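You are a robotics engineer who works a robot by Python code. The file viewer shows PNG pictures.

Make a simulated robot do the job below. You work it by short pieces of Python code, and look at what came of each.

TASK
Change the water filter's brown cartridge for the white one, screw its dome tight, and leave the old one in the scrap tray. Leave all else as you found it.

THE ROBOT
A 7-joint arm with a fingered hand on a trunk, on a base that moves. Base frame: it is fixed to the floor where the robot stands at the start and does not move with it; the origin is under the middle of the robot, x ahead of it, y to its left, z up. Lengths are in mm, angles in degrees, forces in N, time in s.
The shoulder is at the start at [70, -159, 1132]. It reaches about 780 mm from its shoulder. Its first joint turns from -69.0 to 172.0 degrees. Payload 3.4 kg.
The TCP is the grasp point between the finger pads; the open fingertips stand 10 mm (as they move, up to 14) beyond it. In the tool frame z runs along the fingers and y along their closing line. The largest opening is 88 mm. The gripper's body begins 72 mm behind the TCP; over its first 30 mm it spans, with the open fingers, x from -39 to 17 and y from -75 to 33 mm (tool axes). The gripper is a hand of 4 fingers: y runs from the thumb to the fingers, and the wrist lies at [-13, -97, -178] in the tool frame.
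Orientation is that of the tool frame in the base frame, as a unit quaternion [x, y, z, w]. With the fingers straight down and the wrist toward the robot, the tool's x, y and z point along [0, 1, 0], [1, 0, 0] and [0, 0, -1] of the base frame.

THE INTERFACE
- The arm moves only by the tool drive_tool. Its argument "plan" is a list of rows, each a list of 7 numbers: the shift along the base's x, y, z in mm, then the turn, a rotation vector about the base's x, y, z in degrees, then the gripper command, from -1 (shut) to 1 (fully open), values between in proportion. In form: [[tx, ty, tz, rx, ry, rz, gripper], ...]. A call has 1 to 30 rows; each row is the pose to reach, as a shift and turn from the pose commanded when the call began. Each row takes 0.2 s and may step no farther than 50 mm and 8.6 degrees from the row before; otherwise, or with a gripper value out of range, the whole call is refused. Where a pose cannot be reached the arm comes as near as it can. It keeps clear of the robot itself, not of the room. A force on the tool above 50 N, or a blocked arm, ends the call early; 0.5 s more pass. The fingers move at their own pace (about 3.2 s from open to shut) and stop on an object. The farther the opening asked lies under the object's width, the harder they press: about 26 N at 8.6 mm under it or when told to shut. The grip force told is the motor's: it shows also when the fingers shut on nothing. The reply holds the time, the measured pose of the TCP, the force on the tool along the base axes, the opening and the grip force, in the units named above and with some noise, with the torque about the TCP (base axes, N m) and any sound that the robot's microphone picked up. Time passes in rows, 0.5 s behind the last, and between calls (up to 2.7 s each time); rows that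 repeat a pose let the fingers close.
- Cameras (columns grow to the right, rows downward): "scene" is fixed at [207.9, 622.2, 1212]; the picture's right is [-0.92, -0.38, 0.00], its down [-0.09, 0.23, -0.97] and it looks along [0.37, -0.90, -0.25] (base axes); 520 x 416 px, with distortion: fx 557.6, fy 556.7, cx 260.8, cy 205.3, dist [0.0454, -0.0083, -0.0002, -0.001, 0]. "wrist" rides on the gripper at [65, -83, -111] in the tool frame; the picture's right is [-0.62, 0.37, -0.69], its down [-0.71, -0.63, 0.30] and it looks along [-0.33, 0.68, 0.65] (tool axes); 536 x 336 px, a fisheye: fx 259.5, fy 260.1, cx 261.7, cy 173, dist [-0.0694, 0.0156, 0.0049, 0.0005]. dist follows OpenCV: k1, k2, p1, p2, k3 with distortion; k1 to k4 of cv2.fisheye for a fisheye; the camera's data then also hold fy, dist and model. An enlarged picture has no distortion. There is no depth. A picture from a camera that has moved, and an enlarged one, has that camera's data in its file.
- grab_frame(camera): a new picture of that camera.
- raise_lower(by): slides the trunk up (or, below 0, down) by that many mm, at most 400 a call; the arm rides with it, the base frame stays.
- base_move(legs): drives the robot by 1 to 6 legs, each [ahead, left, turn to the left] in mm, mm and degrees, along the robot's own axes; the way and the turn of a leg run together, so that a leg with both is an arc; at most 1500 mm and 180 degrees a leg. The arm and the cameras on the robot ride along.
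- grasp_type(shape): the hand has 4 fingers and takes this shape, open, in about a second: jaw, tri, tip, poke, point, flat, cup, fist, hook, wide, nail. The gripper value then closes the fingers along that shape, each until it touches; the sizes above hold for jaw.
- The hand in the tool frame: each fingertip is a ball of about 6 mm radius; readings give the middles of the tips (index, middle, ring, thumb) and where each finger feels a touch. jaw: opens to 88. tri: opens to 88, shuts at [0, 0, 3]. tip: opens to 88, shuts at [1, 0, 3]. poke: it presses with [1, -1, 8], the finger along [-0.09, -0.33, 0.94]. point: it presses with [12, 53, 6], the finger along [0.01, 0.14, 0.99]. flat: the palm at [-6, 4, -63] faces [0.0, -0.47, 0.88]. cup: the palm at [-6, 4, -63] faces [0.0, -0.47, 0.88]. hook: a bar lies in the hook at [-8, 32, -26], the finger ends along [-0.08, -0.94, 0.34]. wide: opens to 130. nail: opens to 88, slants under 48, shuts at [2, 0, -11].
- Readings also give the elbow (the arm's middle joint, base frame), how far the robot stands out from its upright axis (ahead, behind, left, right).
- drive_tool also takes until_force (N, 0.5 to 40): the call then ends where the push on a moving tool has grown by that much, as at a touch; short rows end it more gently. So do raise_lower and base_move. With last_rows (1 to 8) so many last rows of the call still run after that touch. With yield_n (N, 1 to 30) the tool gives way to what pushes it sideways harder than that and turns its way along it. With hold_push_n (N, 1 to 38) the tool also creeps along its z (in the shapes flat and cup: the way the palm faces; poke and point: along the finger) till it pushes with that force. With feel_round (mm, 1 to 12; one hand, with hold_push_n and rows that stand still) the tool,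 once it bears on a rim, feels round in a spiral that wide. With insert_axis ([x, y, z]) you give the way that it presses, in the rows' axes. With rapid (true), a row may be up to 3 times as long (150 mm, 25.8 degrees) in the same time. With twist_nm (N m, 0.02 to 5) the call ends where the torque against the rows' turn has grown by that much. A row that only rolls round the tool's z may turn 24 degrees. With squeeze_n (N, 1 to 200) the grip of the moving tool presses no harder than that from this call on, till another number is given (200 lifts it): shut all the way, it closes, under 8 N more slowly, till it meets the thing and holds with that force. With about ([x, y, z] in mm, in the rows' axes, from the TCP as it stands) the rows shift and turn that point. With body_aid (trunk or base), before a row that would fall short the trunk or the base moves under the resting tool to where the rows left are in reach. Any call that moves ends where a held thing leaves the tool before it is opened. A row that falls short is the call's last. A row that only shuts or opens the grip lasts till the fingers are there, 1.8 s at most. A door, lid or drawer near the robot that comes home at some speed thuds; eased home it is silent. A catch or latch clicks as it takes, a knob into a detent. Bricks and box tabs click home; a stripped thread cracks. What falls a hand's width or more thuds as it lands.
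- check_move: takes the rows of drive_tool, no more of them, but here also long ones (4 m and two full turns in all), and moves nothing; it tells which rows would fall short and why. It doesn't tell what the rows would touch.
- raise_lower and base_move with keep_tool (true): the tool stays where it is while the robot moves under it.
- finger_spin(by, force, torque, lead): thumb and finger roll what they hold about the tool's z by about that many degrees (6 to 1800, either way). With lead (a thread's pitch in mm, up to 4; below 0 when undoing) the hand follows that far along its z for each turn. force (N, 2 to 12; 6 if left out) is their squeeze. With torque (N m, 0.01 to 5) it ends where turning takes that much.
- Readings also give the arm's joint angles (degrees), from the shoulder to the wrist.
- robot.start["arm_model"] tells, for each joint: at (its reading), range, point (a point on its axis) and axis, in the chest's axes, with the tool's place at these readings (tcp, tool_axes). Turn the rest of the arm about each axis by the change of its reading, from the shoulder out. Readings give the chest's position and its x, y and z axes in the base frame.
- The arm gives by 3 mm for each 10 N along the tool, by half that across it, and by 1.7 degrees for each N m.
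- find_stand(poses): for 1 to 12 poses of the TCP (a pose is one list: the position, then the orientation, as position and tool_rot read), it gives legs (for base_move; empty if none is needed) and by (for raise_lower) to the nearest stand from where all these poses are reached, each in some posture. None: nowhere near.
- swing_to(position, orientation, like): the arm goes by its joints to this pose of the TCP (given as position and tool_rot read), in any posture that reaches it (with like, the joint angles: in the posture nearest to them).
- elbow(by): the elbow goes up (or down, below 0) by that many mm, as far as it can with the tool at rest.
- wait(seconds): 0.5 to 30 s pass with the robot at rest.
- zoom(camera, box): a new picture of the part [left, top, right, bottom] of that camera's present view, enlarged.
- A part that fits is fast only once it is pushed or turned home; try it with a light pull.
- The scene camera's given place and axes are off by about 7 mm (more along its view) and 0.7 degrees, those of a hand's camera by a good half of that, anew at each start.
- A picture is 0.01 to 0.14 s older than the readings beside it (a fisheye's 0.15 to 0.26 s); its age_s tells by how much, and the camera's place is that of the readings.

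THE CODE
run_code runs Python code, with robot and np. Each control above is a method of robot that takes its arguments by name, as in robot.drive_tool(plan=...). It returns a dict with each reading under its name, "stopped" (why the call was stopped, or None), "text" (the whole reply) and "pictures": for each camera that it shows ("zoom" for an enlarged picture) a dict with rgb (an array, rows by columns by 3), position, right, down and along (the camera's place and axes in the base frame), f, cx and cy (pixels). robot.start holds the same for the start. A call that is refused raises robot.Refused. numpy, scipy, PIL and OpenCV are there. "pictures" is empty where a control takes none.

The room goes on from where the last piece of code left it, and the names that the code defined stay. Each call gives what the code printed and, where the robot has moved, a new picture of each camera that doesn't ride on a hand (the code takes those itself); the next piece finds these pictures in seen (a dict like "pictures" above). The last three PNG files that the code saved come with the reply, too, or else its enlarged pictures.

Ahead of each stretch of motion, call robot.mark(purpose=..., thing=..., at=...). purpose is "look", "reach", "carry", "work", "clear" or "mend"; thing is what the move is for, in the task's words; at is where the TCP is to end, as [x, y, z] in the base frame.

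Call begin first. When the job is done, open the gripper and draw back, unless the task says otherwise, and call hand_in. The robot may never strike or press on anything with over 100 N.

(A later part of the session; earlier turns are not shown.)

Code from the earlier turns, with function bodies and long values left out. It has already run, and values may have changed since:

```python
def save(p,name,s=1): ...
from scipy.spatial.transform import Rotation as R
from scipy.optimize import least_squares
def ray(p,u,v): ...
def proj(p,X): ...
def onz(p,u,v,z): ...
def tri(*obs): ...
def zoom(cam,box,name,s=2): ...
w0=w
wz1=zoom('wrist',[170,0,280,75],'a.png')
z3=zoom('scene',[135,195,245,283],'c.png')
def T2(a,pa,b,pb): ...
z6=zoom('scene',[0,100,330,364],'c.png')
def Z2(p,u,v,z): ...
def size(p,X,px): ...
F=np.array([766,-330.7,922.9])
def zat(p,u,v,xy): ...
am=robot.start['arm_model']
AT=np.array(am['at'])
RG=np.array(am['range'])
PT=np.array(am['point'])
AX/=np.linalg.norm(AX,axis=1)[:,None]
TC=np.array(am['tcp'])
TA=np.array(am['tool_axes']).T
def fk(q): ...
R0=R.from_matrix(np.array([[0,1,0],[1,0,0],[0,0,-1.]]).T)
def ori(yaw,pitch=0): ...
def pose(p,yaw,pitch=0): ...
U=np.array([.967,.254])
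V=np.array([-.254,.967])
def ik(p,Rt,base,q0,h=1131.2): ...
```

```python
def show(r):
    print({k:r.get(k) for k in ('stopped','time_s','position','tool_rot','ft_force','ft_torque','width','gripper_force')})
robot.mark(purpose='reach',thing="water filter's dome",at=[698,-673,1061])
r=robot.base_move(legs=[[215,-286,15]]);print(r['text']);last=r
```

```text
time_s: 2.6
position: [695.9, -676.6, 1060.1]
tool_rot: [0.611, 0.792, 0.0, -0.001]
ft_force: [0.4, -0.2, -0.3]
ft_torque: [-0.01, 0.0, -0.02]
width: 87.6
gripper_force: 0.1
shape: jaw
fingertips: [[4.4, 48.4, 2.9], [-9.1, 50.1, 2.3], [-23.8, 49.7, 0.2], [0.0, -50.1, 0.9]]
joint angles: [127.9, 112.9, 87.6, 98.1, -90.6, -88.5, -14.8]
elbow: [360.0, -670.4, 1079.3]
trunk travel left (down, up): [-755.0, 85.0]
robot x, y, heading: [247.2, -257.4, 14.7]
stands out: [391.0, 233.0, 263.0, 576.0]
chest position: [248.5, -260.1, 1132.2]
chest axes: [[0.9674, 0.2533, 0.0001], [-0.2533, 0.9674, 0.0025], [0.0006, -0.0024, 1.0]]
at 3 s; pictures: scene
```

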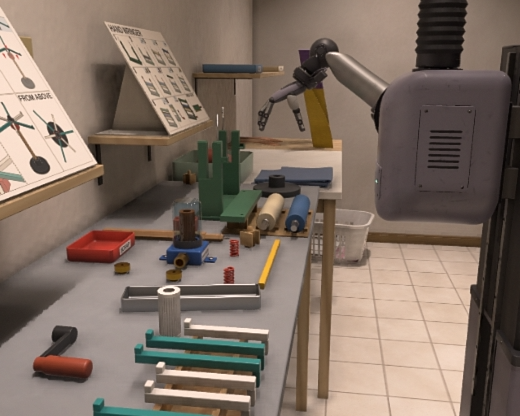

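```python
LOG=[]
def cur():
    r=robot.grab_frame(camera='wrist')
    return r
def yawof(r):
    M=R.from_quat(r['tool_rot']).as_matrix();return np.degrees(np.arctan2(M[1,1],M[0,1]))
def tilt(r):
    M=R.from_quat(r['tool_rot']).as_matrix();return np.degrees(M[:2,2])
def show(r,full=False):
    print('t',r.get('time_s'),'stop',r.get('stopped'),'pos',r['position'],'yaw %.1f'%yawof(r),'tilt',tilt(r),'F',r['ft_force'],'T',r['ft_torque'],'w',r['width'],'g',r['gripper_force'])
    std=('time_s','position','tool_rot','ft_force','ft_torque','width','gripper_force','shape','trunk','robot x','stands out','chest')+(() if full else ('joint angles','elbow','fingertips'))
    for l in r['text'].splitlines():
        if not l.startswith(std): print('   ',l)
CP=np.array(last['position'],float);CR=R.from_quat(last['tool_rot']);CG=1.0
def G(w): return float(np.clip(w/44-1,-1,1))
def rows_for(poses):
    return [list(map(float,np.r_[np.array(p)-CP,rv,g])) for p,rv,g in poses]
def path(wps,step=40,rstep=7.5,ease=True):
    # wps: (pos,Rot,grip); smooth polyline resampled
    P=[CP]+[np.array(w[0],float) for w in wps];RV=[np.zeros(3)]+[(w[1]*CR.inv()).as_rotvec(degrees=True) for w in wps];GG=[CG]+[w[2] for w in wps]
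    P=np.array(P);RV=np.array(RV);GG=np.array(GG)
    L=np.r_[0,np.cumsum(np.maximum(np.maximum(np.linalg.norm(np.diff(P,axis=0),axis=1)/step,np.linalg.norm(np.diff(RV,axis=0),axis=1)/rstep),1e-3))]
    n=int(np.ceil(L[-1]))+(1 if ease else 0)
    wts=np.ones(n)
    if ease and n>2: wts[0]=wts[-1]=.5
    s=np.cumsum(wts)/wts.sum()*L[-1]
    I=lambda A:np.stack([np.interp(s,L,A[:,k]) for k in range(3)],1)
    return rows_for(zip(I(P),I(RV),np.interp(s,L,GG)))
def drive(rows,quiet=False,full=False,**kw):
    global CP,CR,CG,last
    r=robot.drive_tool(plan=rows,**kw);last=r;LOG.append(r)
    CG=rows[-1][6]
    if r['stopped'] or any(k in kw for k in ('hold_push_n','yield_n','feel_round')):
        CP=np.array(r['position'],float);CR=R.from_quat(r['tool_rot'])
    else:
        CP=CP+np.array(rows[-1][:3]);CR=R.from_rotvec(rows[-1][3:6],degrees=True)*CR
    if not quiet: show(r,full)
    return r
rows=path([([766,-331,990],ori(-20),1)],step=45)
print(len(rows),robot.check_move(plan=rows)['text'])
robot.mark(purpose='reach',thing="water filter's dome",at=[766,-331,930])
r=robot.grasp_type(shape='tri');show(r,True)
r=drive(rows,full=True)
print(r['pictures'].keys())
w1=robot.grab_frame(camera='wrist')['pictures']['wrist'];save(w1,'a.png',2)
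c=proj(w1,[766,-331,890])[0];print(c)
wz5=zoom('wrist',[c[0]-75,c[1]-75,c[0]+75,c[1]+75],'b.png')
z10=zoom('scene',[120,150,260,262],'c.png')
```

```text
9 every row is in reach
fingertips at the last pose, as now bent (base frame): [[813.0, -342.0, 989.0], [809.0, -355.0, 988.0], [804.0, -368.0, 991.0], [718.0, -313.0, 990.0]]
t 3.5 stop None pos [695.6, -676.2, 1060.6] yaw 14.6 tilt [-0.1  0.1] F [-0.5, 0.2, -1.1] T [0.0, -0.03, 0.02] w 86.4 g 0.0
    fingertips: [[7.1, 49.1, 2.5], [-6.9, 50.3, 3.1], [-20.7, -4.7, -42.8], [0.0, -50.1, 0.9]]
    joint angles: [127.9, 112.9, 87.6, 98.1, -90.6, -88.5, -14.7]
    elbow: [360.0, -670.4, 1079.3]
t 6.8 stop None pos [764.9, -328.4, 993.0] yaw -20.0 tilt [0.  0.2] F [0.3, 0.3, -0.5] T [0.03, -0.01, -0.02] w 86.4 g 0.0
    fingertips: [[7.1, 49.1, 2.5], [-6.9, 50.3, 3.1], [-20.7, -6.0, -46.6], [0.0, -50.1, 0.9]]
    joint angles: [114.7, 60.9, 70.0, 122.1, -116.1, -88.1, 95.5]
    elbow: [560.1, -583.2, 1188.5]
    joints allow a turn about the tool's z of: [170.0, -240.0]
dict_keys([])
[177.6 239.8]
at 7 s; pictures: scene, a.png, b.png, c.png
```

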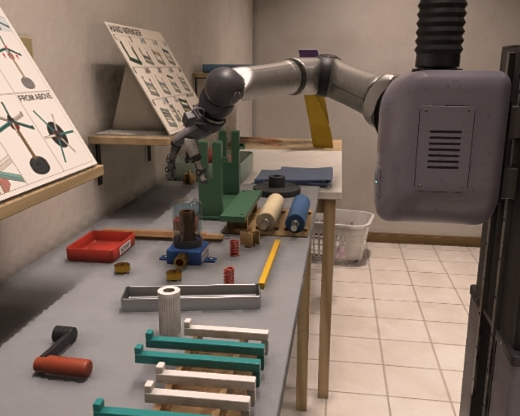

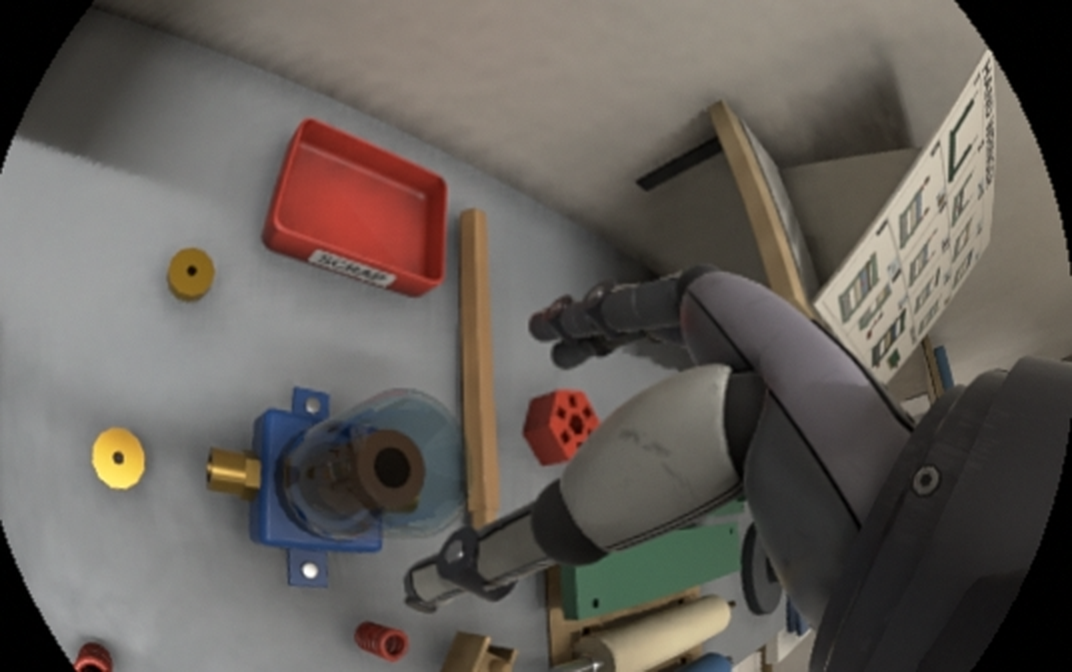

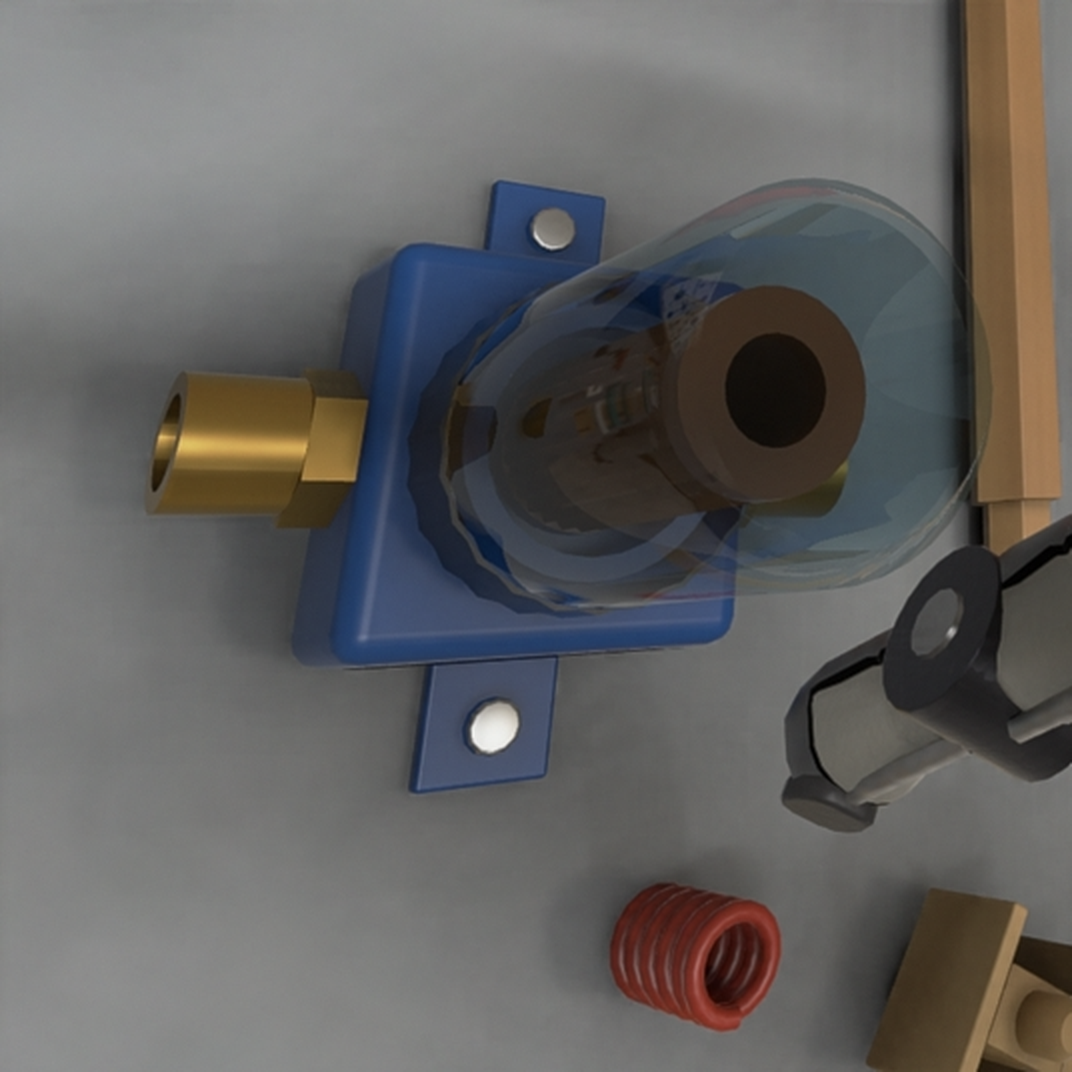

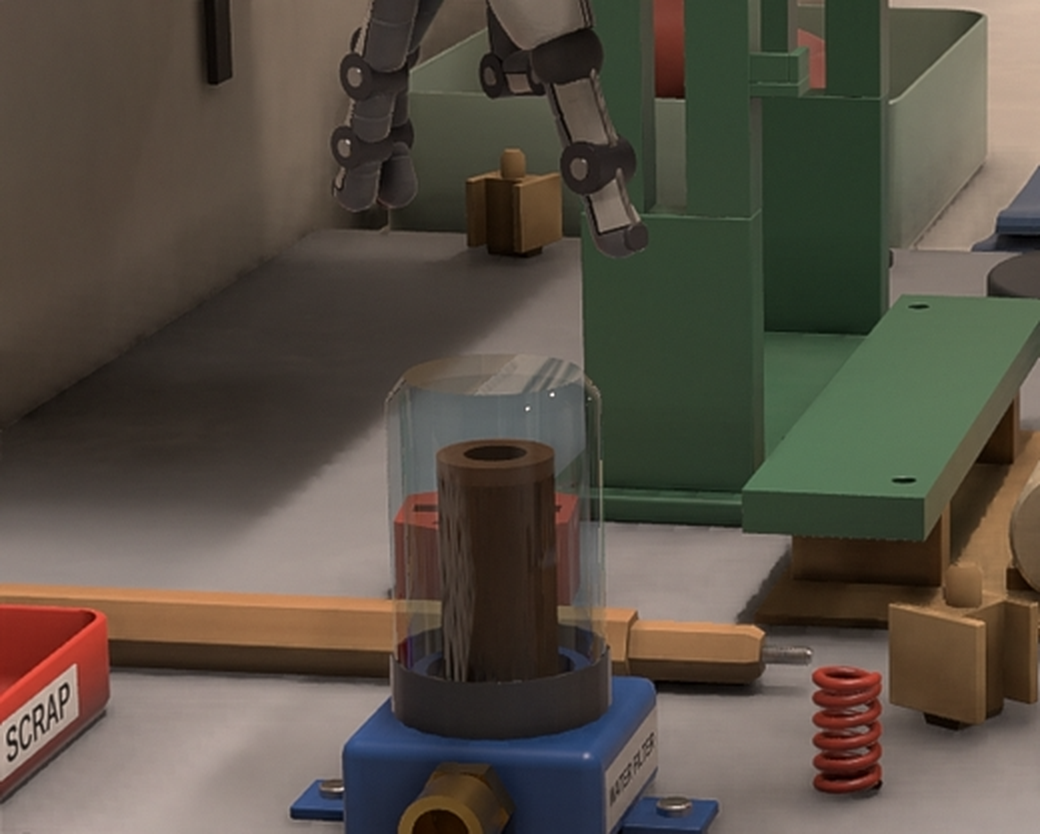

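```python
r=robot.grab_frame(camera='wrist');print(r.keys(),r['text'])
CM=np.array([[-0.62,0.37,-0.69],[-0.71,-0.63,0.30],[-0.33,0.68,0.65]]).T
Rs=R.from_quat(robot.start['tool_rot']).as_matrix()
CM=Rs.T@np.stack([w0['right'],w0['down'],w0['along']],1);CT=Rs.T@(w0['position']-np.array(robot.start['position']));print(CT,CM.round(3).tolist())
def toolpose(p):
    M=np.stack([p['right'],p['down'],p['along']],1)@CM.T
    return p['position']-M@CT,M
print(toolpose(w1)[0],toolpose(r['pictures']['wrist'])[0],wz5['position'],w1['position'])
h=lambda p,u,v:(p,u/2-.25,v/2-.25)
print('cart',tri(h(wz1,677,393),h(z3,489,150),h(wz5,775,390)),tri(h(wz1,677,393),h(wz5,775,390)))
print('screw',tri(h(wz1,404,742),h(z3,716,596),h(wz5,494,726)),tri(h(wz1,404,742),h(wz5,494,726)))
print('screw2',tri(h(z3,286,572),h(wz5,553,229)))
t,M=toolpose(w1)
tips=np.array(last['fingertips'])@M.T+t
print('tips in z10',proj(z10,tips)*2+.5);print('tips in w1',proj(w1,tips)*2+.5)
wz6=zoom('wrist',[180,130,330,320],'a.png');print(proj(wz6,tips)*2+.5)
z11=zoom('scene',[150,130,237,200],'b.png');print(proj(z11,tips)*2+.5)
wz7=zoom('wrist',[70,40,250,170],'c.png')
```

```text
dict_keys(['stopped', 'text', 'taken', 'pictures']) taken
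[  66.2  -82.6 -111.8] [[-0.619, -0.715, -0.324], [0.369, -0.63, 0.684], [-0.693, 0.304, 0.654]]
[ 765.1 -329.9  993.7] [ 765.1 -329.9  993.7] [ 709.7 -240.1 1105.8] [ 709.7 -240.1 1105.8]
cart (array([ 767. , -331.2,  922.8]), [0.7, 1.2, 1.0]) (array([ 767.6, -330.9,  923.3]), [0.5, 0.5])
screw (array([ 720.9, -343.2,  824.6]), [1.2, 1.4, 0.7]) (array([ 720.9, -343.1,  826. ]), [0.3, 0.3])
screw2 (array([ 814.7, -319.6,  823.9]), [0.4, 0.4])
tips in z10 [[351.6 185.6]
 [389.  180.2]
 [556.4  18. ]
 [612.7 225.6]]
tips in w1 [[540.8 329.6]
 [564.  355.9]
 [670.1 480.3]
 [424.5 588.8]]
[[618.6 177.1]
 [674.6 240.3]
 [951.4 558.6]
 [311.3 866.3]]
[[210.  534.6]
 [269.9 525.9]
 [537.9 266.4]
 [627.9 598.6]]
at 7 s; pictures: a.png, b.png, c.png
```

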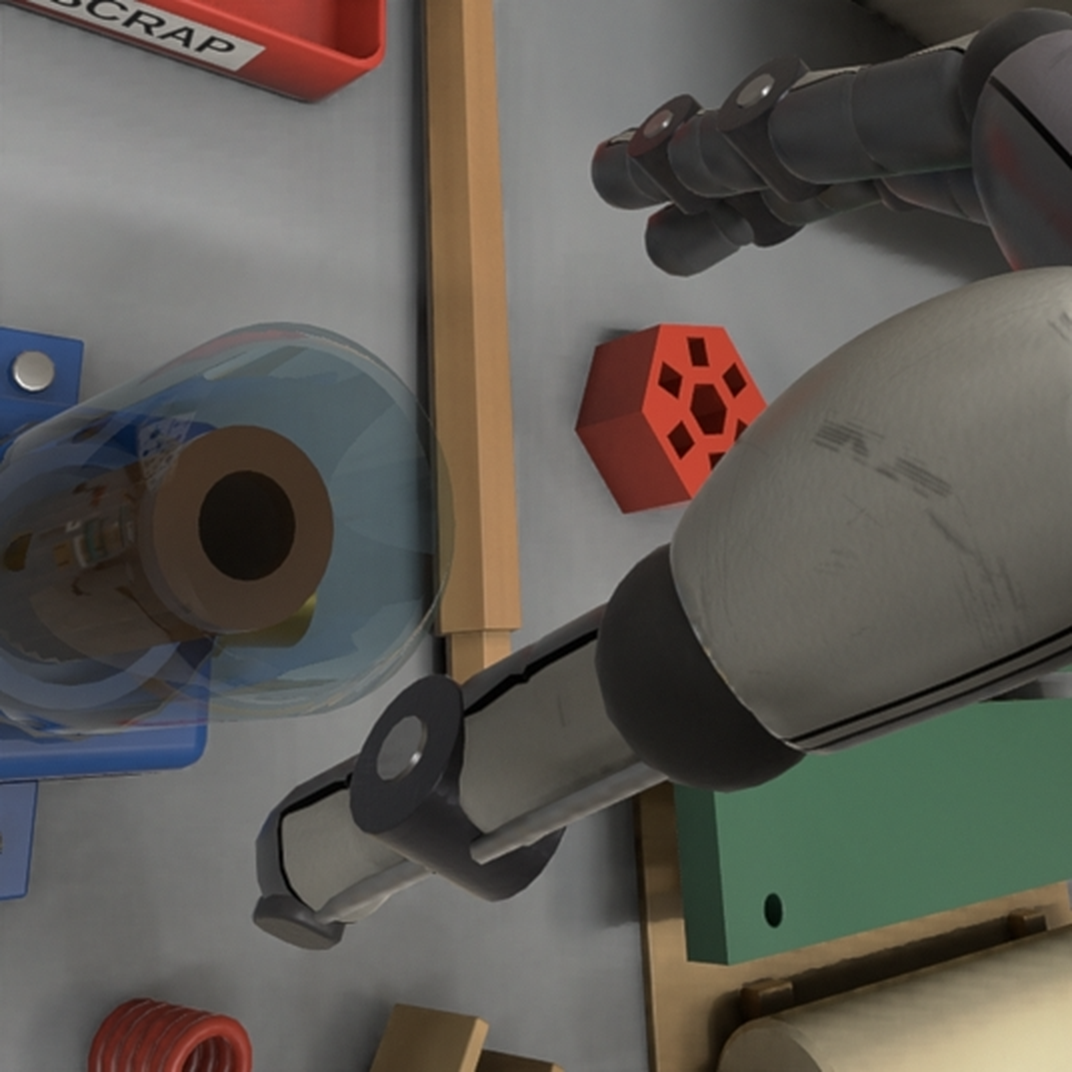

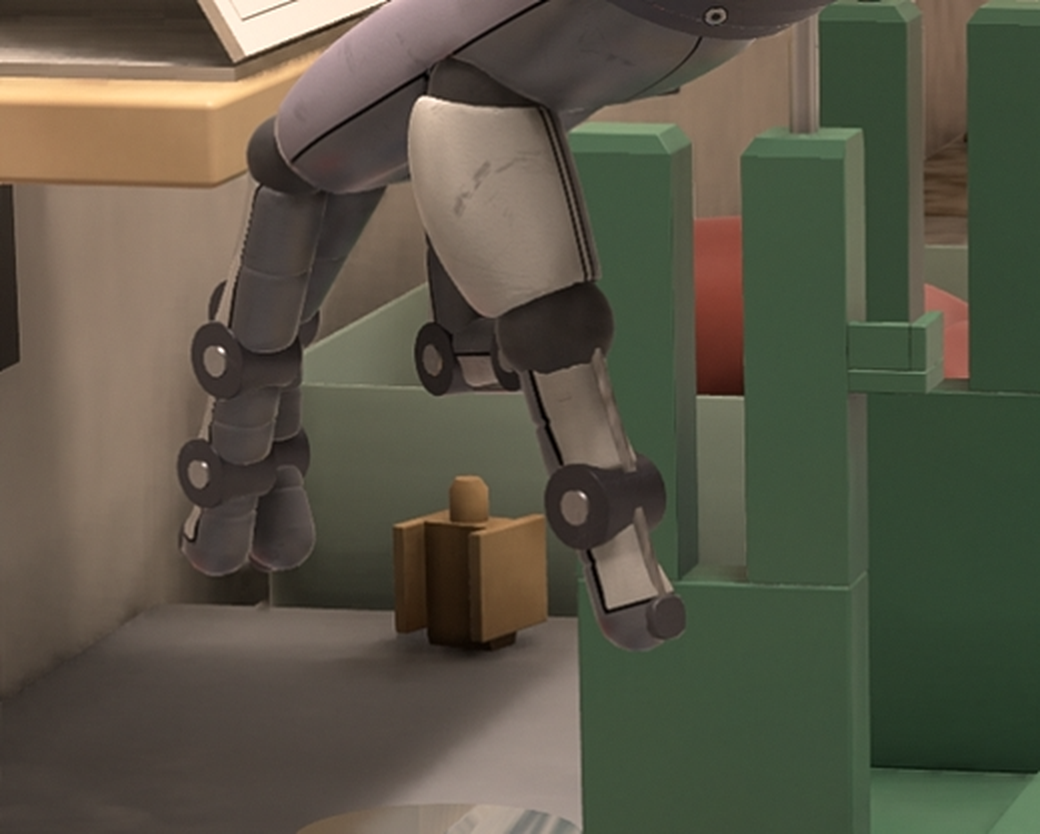

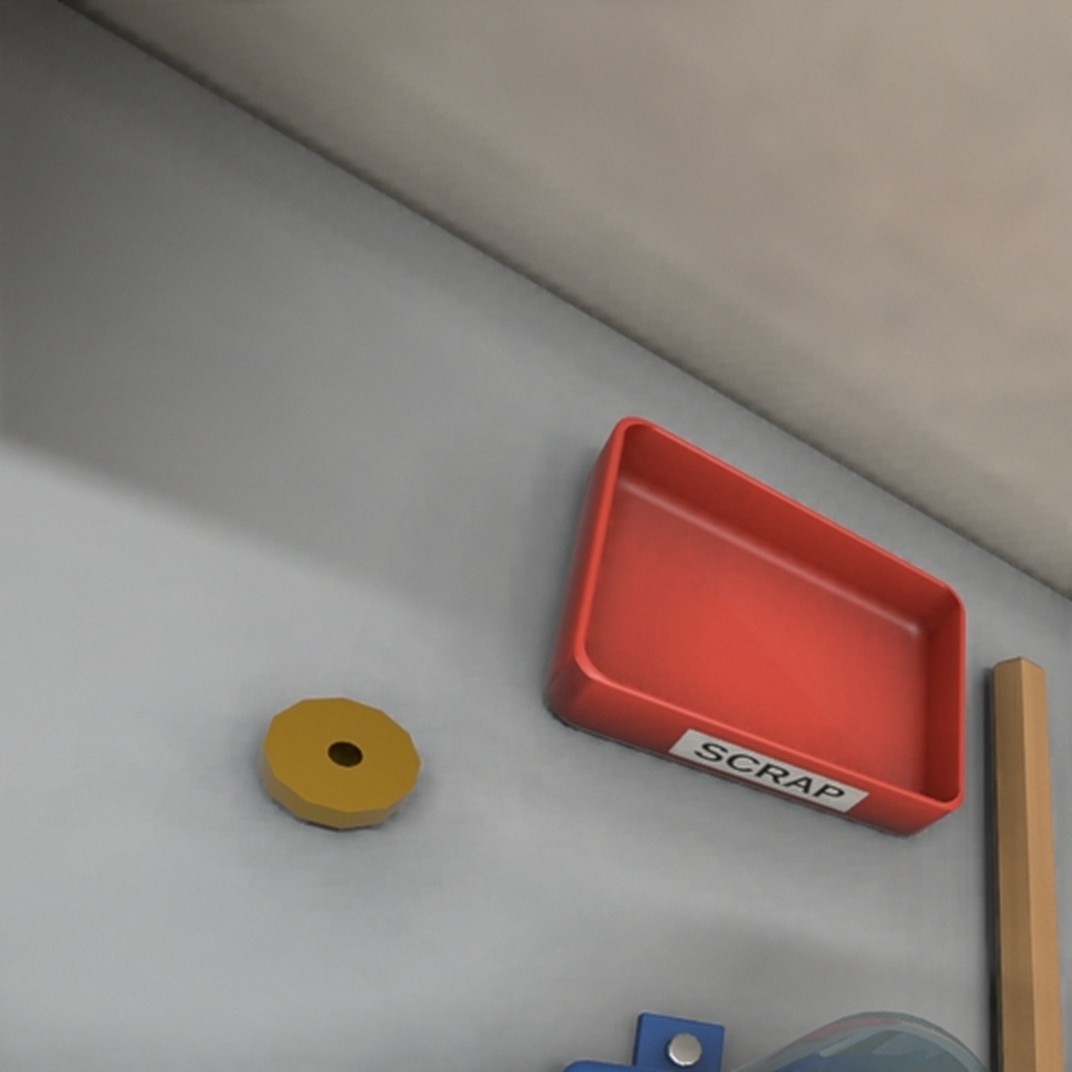

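```python
def sync():
    global CP,CR
    ts=[toolpose(robot.grab_frame(camera='wrist')['pictures']['wrist']) for _ in range(1)]
    CP=ts[0][0];CR=R.from_matrix(ts[0][1]);return CP
sync()
D=np.array([767.6,-330.2])
rows=path([([*D,960],ori(-20),G(82)),([*D,931],ori(-20),G(74))],step=20)
rows+= [rows[-1][:6]+[G(46)]]*2
r=drive(rows,full=True)
print(toolpose(robot.grab_frame(camera='wrist')['pictures']['wrist'])[0])
wz8=zoom('wrist',[150,130,330,320],'a.png')
z12=zoom('scene',[130,165,255,265],'b.png')
```

```text
t 10.0 stop None pos [769.3, -329.1, 929.3] yaw -19.8 tilt [-0.1 -0.5] F [-1.3, -0.2, 0.1] T [0.0, -0.07, 0.06] w 54.6 g 26.1
    mean force: [-1.06, 0.13, 0.22]
    fingertips: [[7.6, 27.4, 4.1], [-8.3, 27.7, 3.1], [-20.9, -6.0, -52.2], [-1.2, -34.6, 3.0]]
    touch: [[7.6, 25.1, 4.1], [-7.0, 25.4, 3.3], -, [0.1, -31.0, 1.8]]
    joint angles: [106.7, 59.9, 66.1, 121.4, -124.9, -83.0, 100.3]
    elbow: [568.4, -575.2, 1168.6]
    joints allow a turn about the tool's z of: [90.0, -240.0]
[ 768.6 -330.2  928.3]
at 10 s; pictures: scene, a.png, b.png
```

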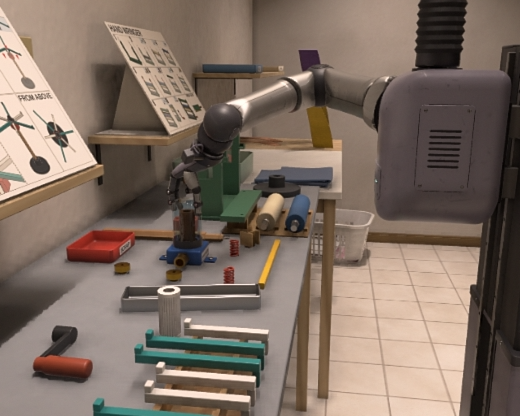

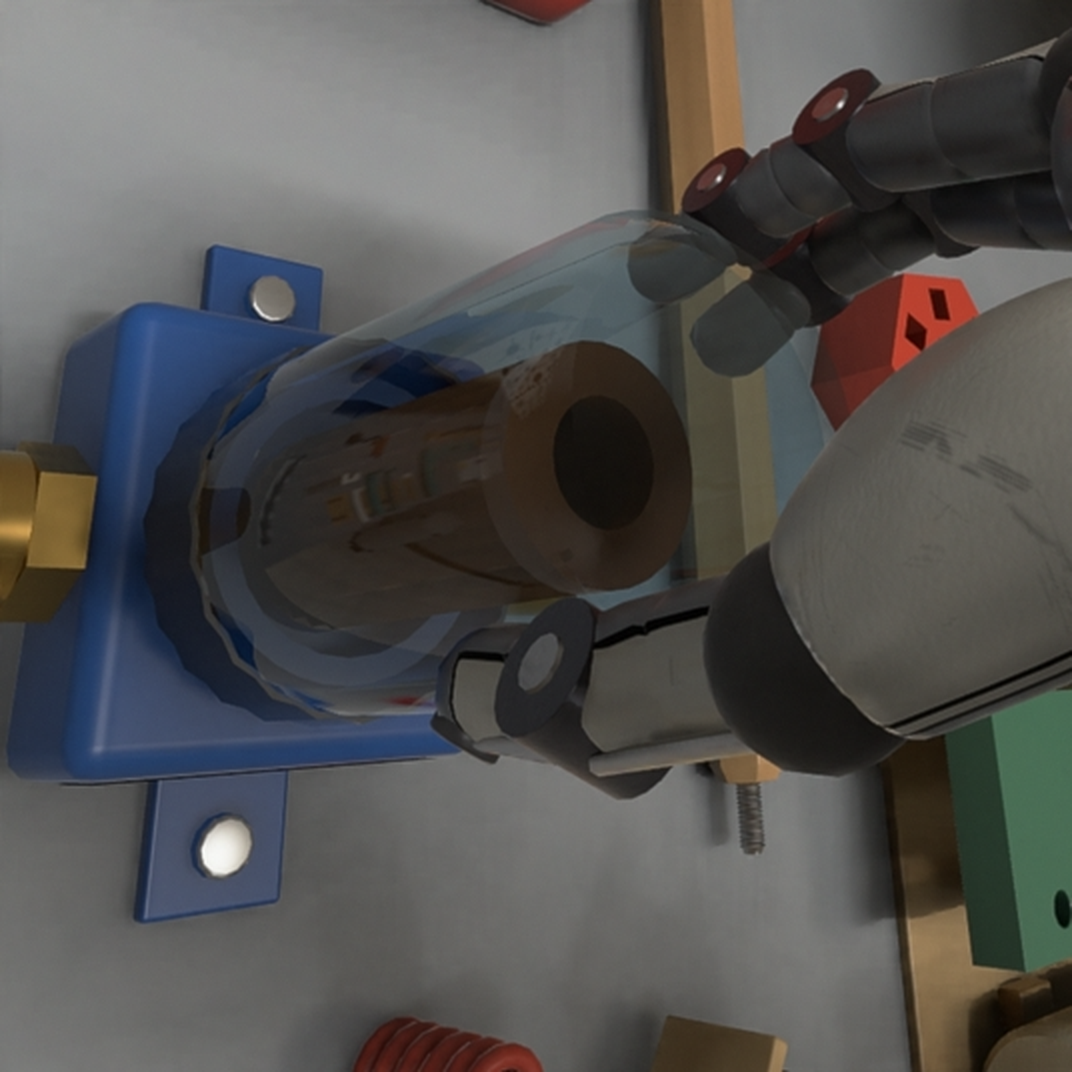

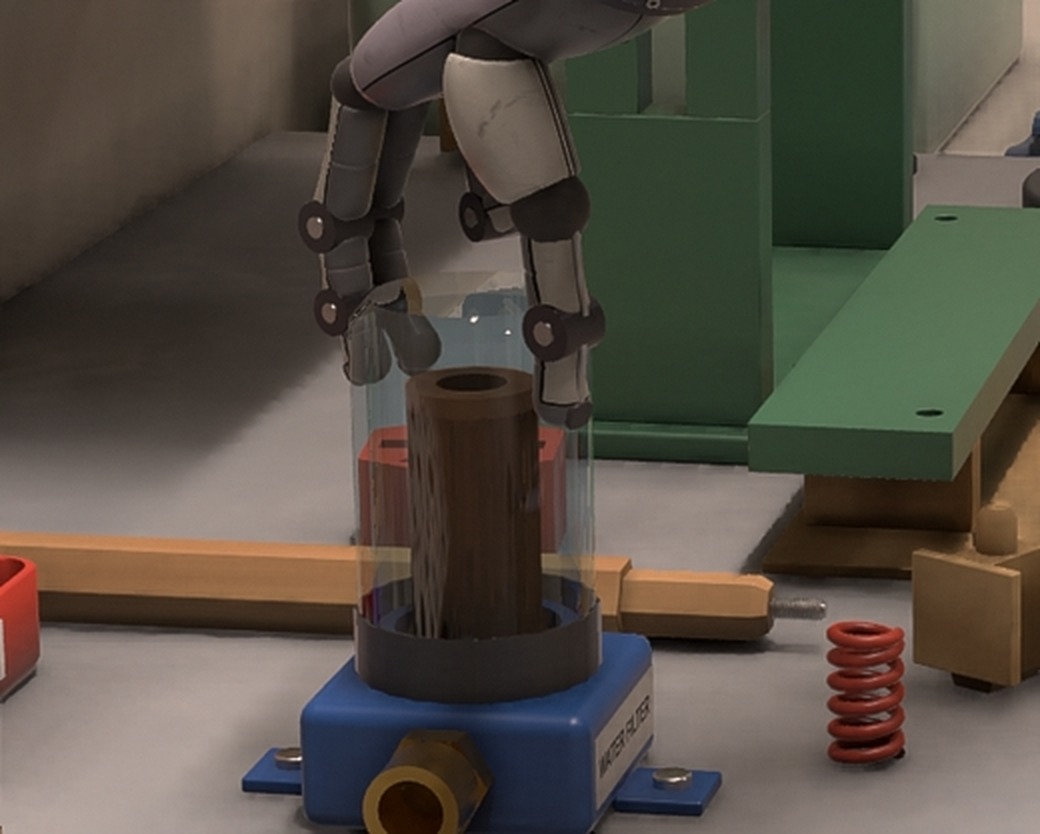

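```python
def centre(r):
    p=np.array([r['fingertips'][i][:2] for i in (0,1,3)],float)
    A=2*(p[1:]-p[0]);b=(p[1:]**2).sum(1)-(p[0]**2).sum();c=np.linalg.solve(A,b)
    return c,np.linalg.norm(p[0]-c),np.array(r['position'])+R.from_quat(r['tool_rot']).apply([*c,0])
print(centre(last))
def turn_rows(angs,ct,dz,g):
    off=CR.apply([ct[0],ct[1],0]);rows=[]
    for i,a in enumerate(angs):
        s=off-R.from_euler('z',a,degrees=True).apply(off)
        rows.append([float(s[0]),float(s[1]),float(dz*a/angs[-1]),0,0,float(a),float(g if np.isscalar(g) else g[i])])
    return rows
robot.mark(purpose='work',thing="water filter's dome",at=[768,-329,930])
r=drive(turn_rows([3,8,14,21,29,37,45],(-0.5,-2.7),0.4,G(46)),full=True,twist_nm=2.5)
print(centre(r))
wz9=zoom('wrist',[150,130,330,320],'a.png')
z13=zoom('scene',[145,195,232,265],'b.png')
```

```text
(array([-0.9, -3. ]), np.float64(31.586905453342542), array([ 766.1, -329. ,  929.3]))
t 12.1 stop None pos [768.9, -327.6, 930.0] yaw 24.8 tilt [ 0.6 -0.1] F [2.4, 0.2, -0.3] T [0.05, -0.02, -0.04] w 52.4 g 19.5
    fingertips: [[7.6, 28.3, 3.2], [-5.8, 28.2, 2.7], [-21.4, -4.0, -54.9], [-3.1, -35.2, 3.2]]
    touch: [[7.0, 24.6, 2.1], [-5.3, 24.4, 2.5], -, [-1.7, -31.2, 1.4]]
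    joint angles: [110.6, 73.1, 62.1, 121.7, -117.1, -52.2, 48.7]
    elbow: [522.8, -614.6, 1158.2]
    joints allow a turn about the tool's z of: [130.0, -200.0]
(array([ 1.1, -3.3]), np.float64(32.21743542896869), array([ 765.5, -327.9,  930. ]))
at 12 s; pictures: scene, a.png, b.png
```

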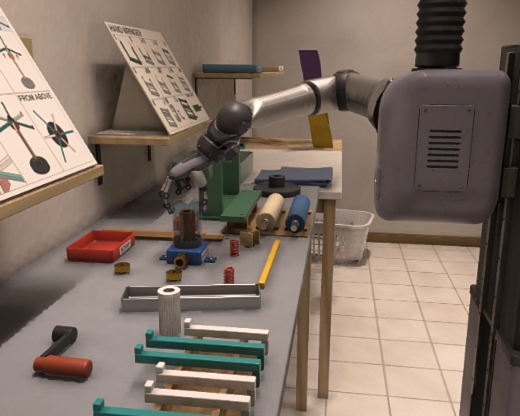

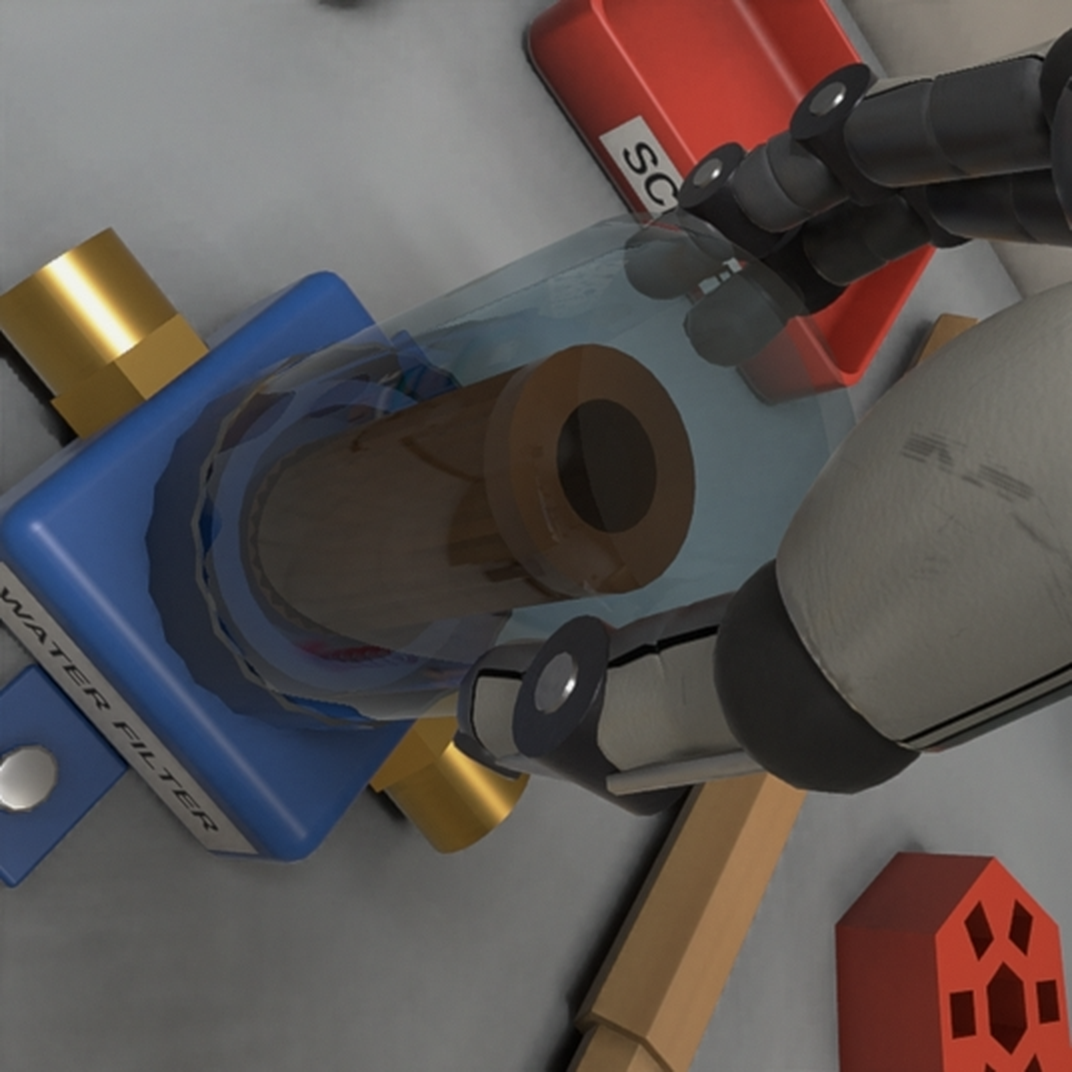

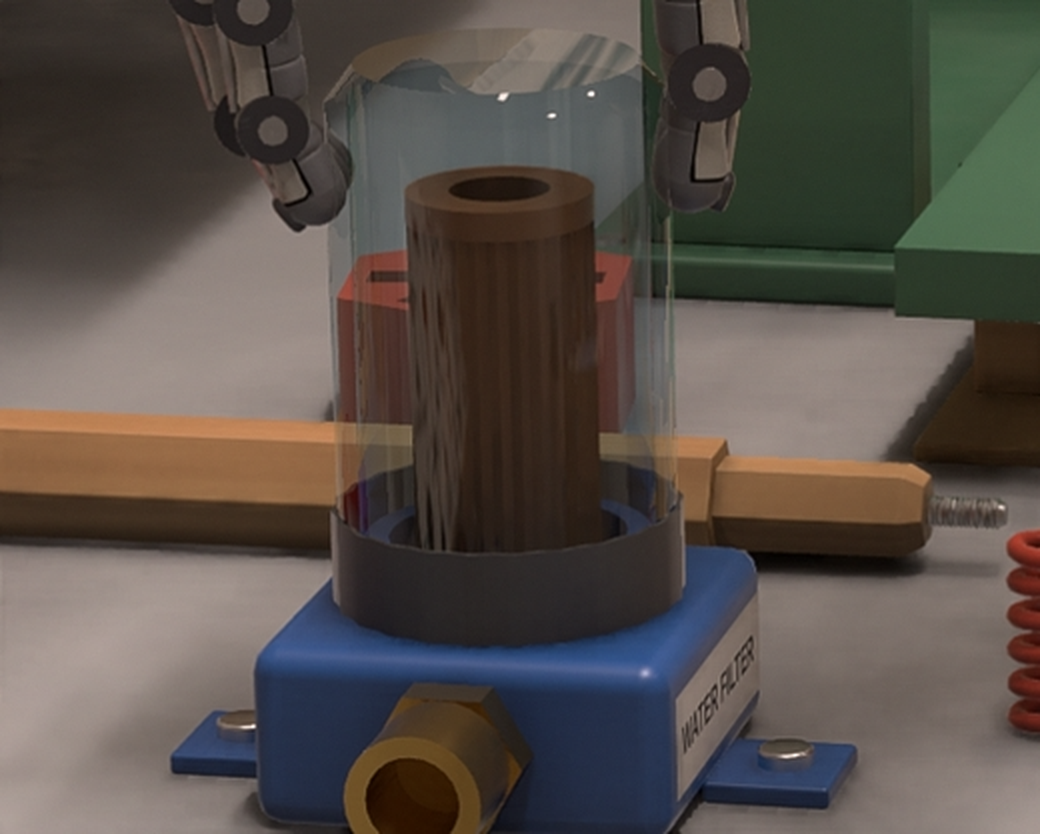

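```python
def angs(total,step=8.4):
    n=int(np.ceil(abs(total)/step))+1;w=np.ones(n);w[0]=w[-1]=.5
    return list(np.cumsum(w)/w.sum()*total)
rows=turn_rows(angs(145),(0,-3),1.6,-1)
print(robot.check_move(plan=rows)['text'])
r=drive(rows,full=True,twist_nm=1.5)
print(centre(r))
z14=zoom('scene',[145,195,232,265],'b.png')
w2=robot.grab_frame(camera='wrist')['pictures']['wrist'];save(w2,'a.png',2)
wz10=zoom('wrist',[150,130,330,320],'c.png')
```

```text
every row is in reach
fingertips at the last pose, as now bent (base frame): [[733.0, -332.0, 928.0], [735.0, -318.0, 928.0], [769.0, -309.0, 986.0], [797.0, -332.0, 928.0]]
t 16.4 stop None pos [762.5, -327.5, 930.2] yaw 169.9 tilt [-0.1  0.7] F [3.9, 3.0, -3.2] T [0.01, 0.01, -0.03] w 52.0 g 26.1
    fingertips: [[6.9, 26.9, 3.2], [-7.1, 27.5, 2.8], [-21.4, -4.0, -54.9], [1.2, -35.5, 2.6]]
    touch: [[7.1, 23.9, 2.8], [-6.5, 24.4, 3.2], -, [0.9, -32.5, 2.1]]
    joint angles: [96.2, 41.8, 74.5, 67.9, -52.6, -105.1, -129.0]
    elbow: [619.4, -496.8, 1149.5]
    joints allow a turn about the tool's z of: [280.0, -50.0]
(array([-1.4, -3.8]), np.float64(31.809235780855406), array([ 766.5, -326.8,  930.2]))
at 16 s; pictures: scene, b.png, a.png, c.png
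```

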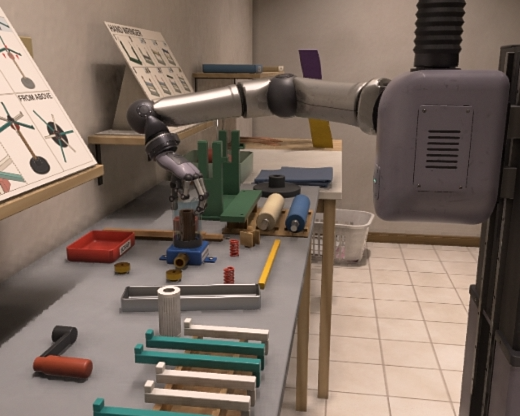

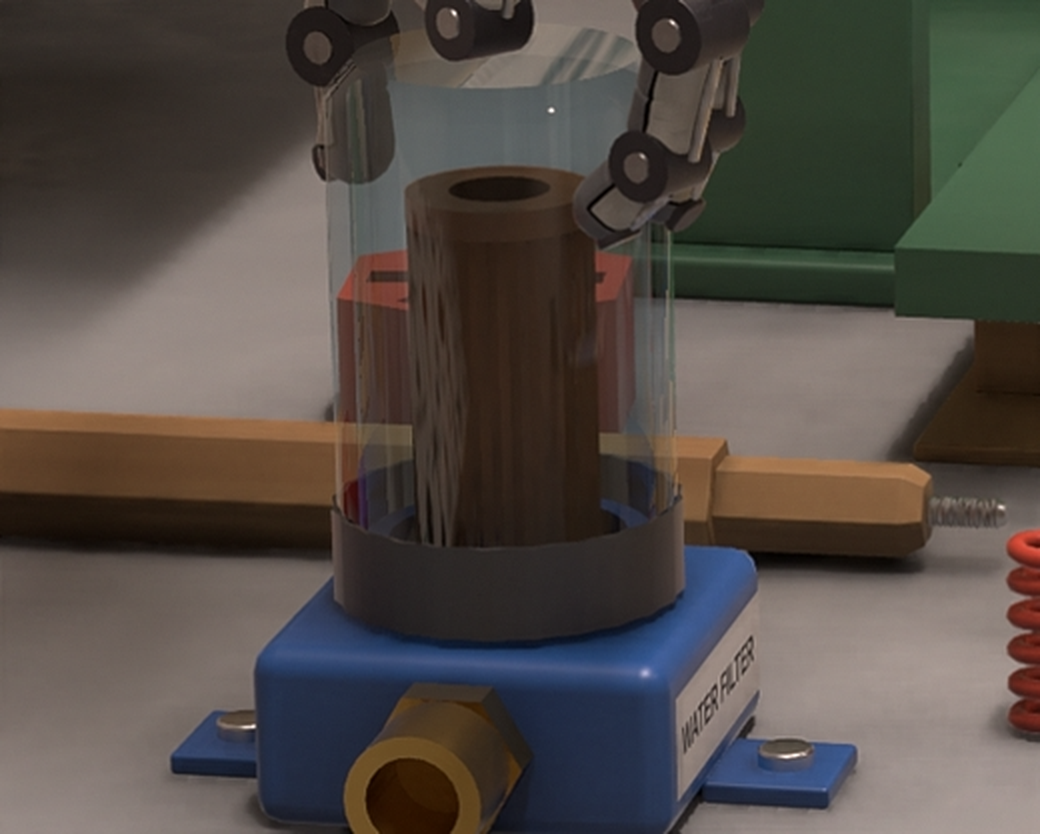

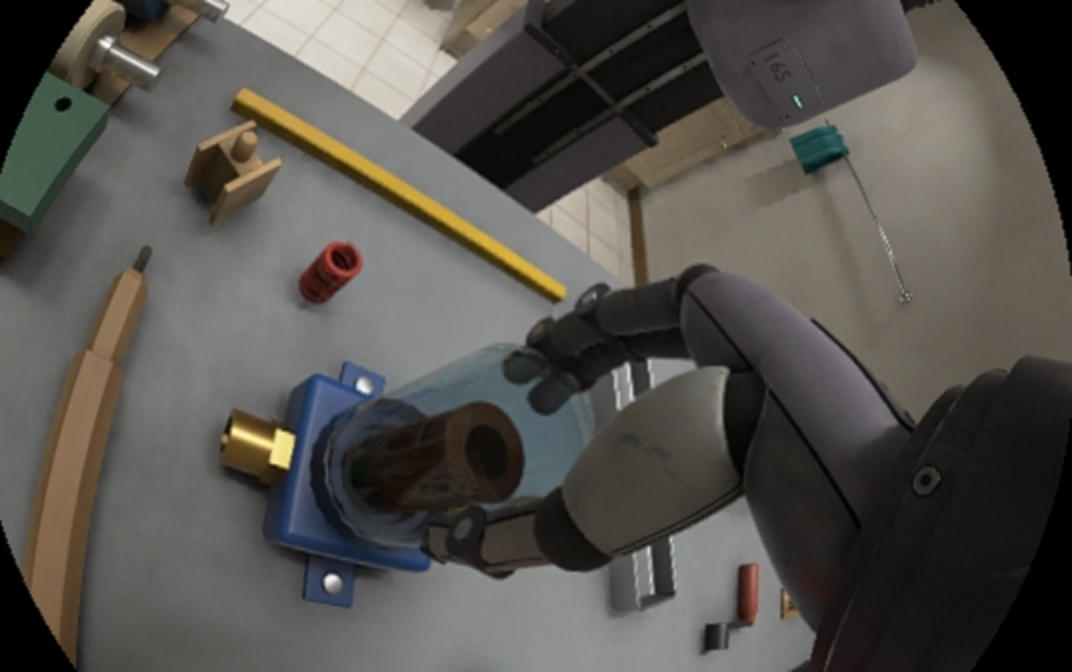

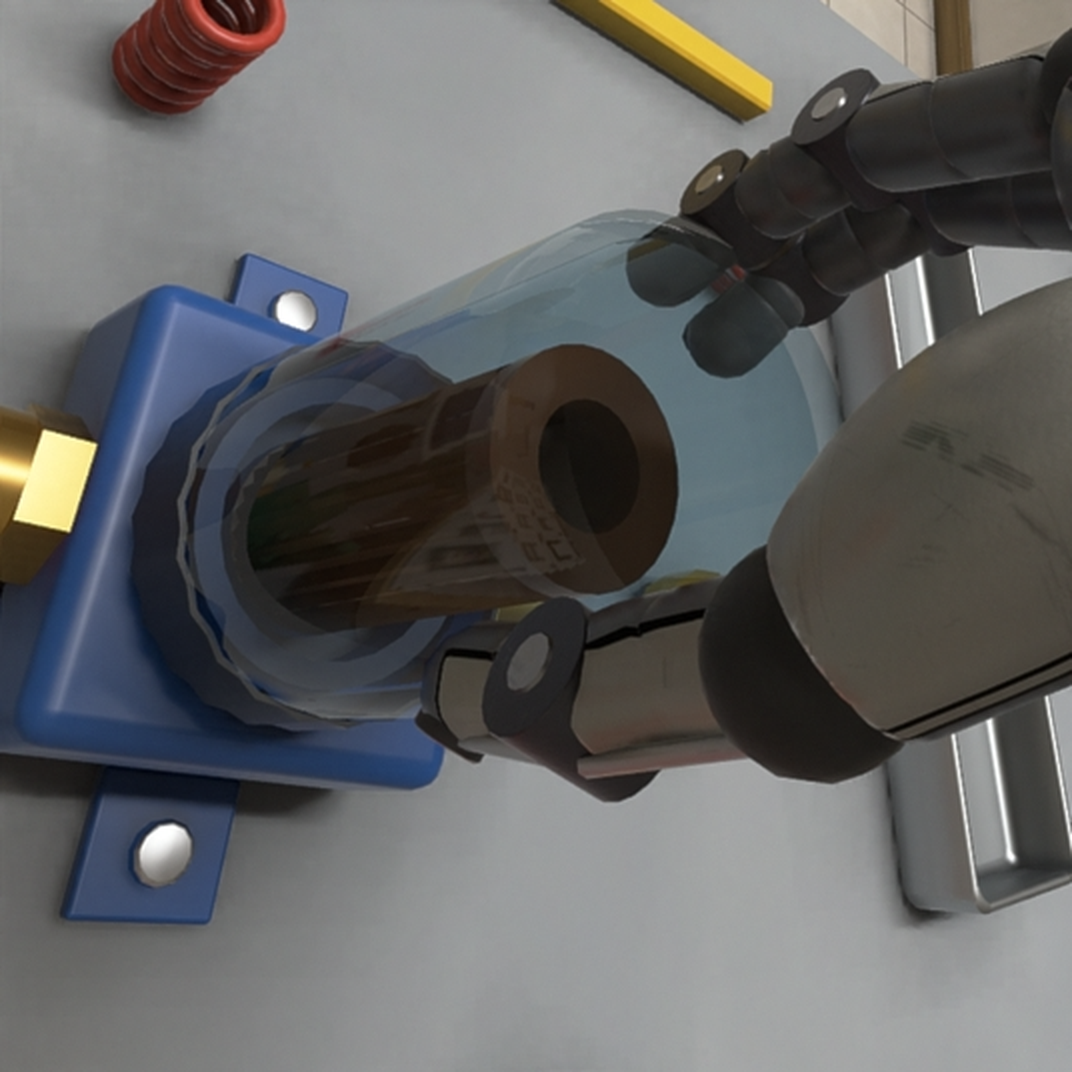

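```python
def regrip(total,shift=(0,0,0),w=76,close=True):
    rows=[[0,0,0,0,0,0,G(w)]]
    a=angs(total,20);rr=turn_rows(a,(0,-3),0,G(w))
    for row,ai in zip(rr,a):
        for k in range(3): row[k]+=shift[k]*ai/total
    rows+=rr
    if close: rows+=[rows[-1][:6]+[G(38)]]
    return rows
print(CP)
robot.mark(purpose='reach',thing="water filter's dome",at=[769,-329,930])
r=drive(regrip(-190,(0.5,0.5,0)),full=True);print(centre(r))
```

```text
[ 761.5 -328.9  933. ]
t 22.3 stop None pos [767.3, -327.2, 931.3] yaw -20.2 tilt [-0.1 -0.2] F [-2.9, 2.4, -0.4] T [0.01, 0.07, 0.03] w 44.4 g 24.3
    fingertips: [[7.3, 30.2, 3.3], [-7.9, 29.9, 3.1], [-20.2, -6.0, -51.7], [-0.3, -32.7, 2.1]]
    touch: [[5.8, 27.0, 3.3], [-7.9, 26.6, 3.3], -, [0.6, -28.7, 3.3]]
    joint angles: [109.6, 59.1, 63.3, 121.6, -123.6, -82.3, 101.5]
    elbow: [567.8, -570.5, 1176.0]
    joints allow a turn about the tool's z of: [90.0, -240.0]
(array([ 0.3, -0.9]), np.float64(31.841264903344953), array([ 766.6, -326.6,  931.3]))
at 22 s; pictures: scene
```

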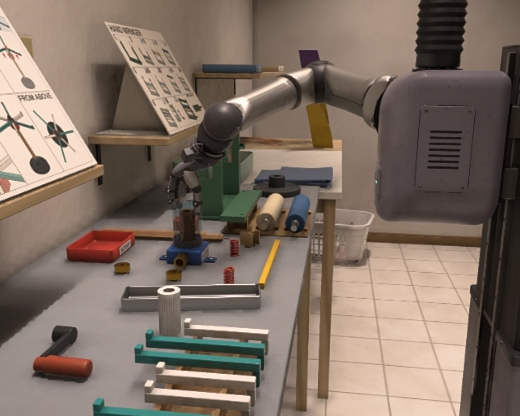

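```python
robot.mark(purpose='work',thing="water filter's dome",at=[765,-327,934])
r=drive(turn_rows(angs(190),(0.2,-1.3),3.0,G(38)),full=True,twist_nm=1.5);print(centre(r))
z15=zoom('scene',[145,195,232,265],'b.png')
```

```text
t 27.6 stop None pos [765.0, -330.2, 930.8] yaw 169.6 tilt [-0.3  0.4] F [-0.9, -2.3, -1.5] T [0.0, 0.02, -0.02] w 44.6 g 20.7
    fingertips: [[7.3, 30.2, 3.3], [-6.9, 30.6, 3.3], [-20.7, -3.3, -54.9], [-0.7, -31.7, 2.9]]
    touch: [[6.3, 27.6, 3.0], [-7.5, 26.6, 2.9], -, [-1.0, -28.9, 3.0]]
    joint angles: [97.1, 40.8, 72.8, 66.1, -51.7, -105.3, -129.7]
    elbow: [617.5, -491.8, 1151.2]
    joints allow a turn about the tool's z of: [280.0, -50.0]
(array([-0.7, -0.2]), np.float64(31.46220743448687), array([ 765.4, -329.6,  930.8]))
at 28 s; pictures: scene, b.png
```

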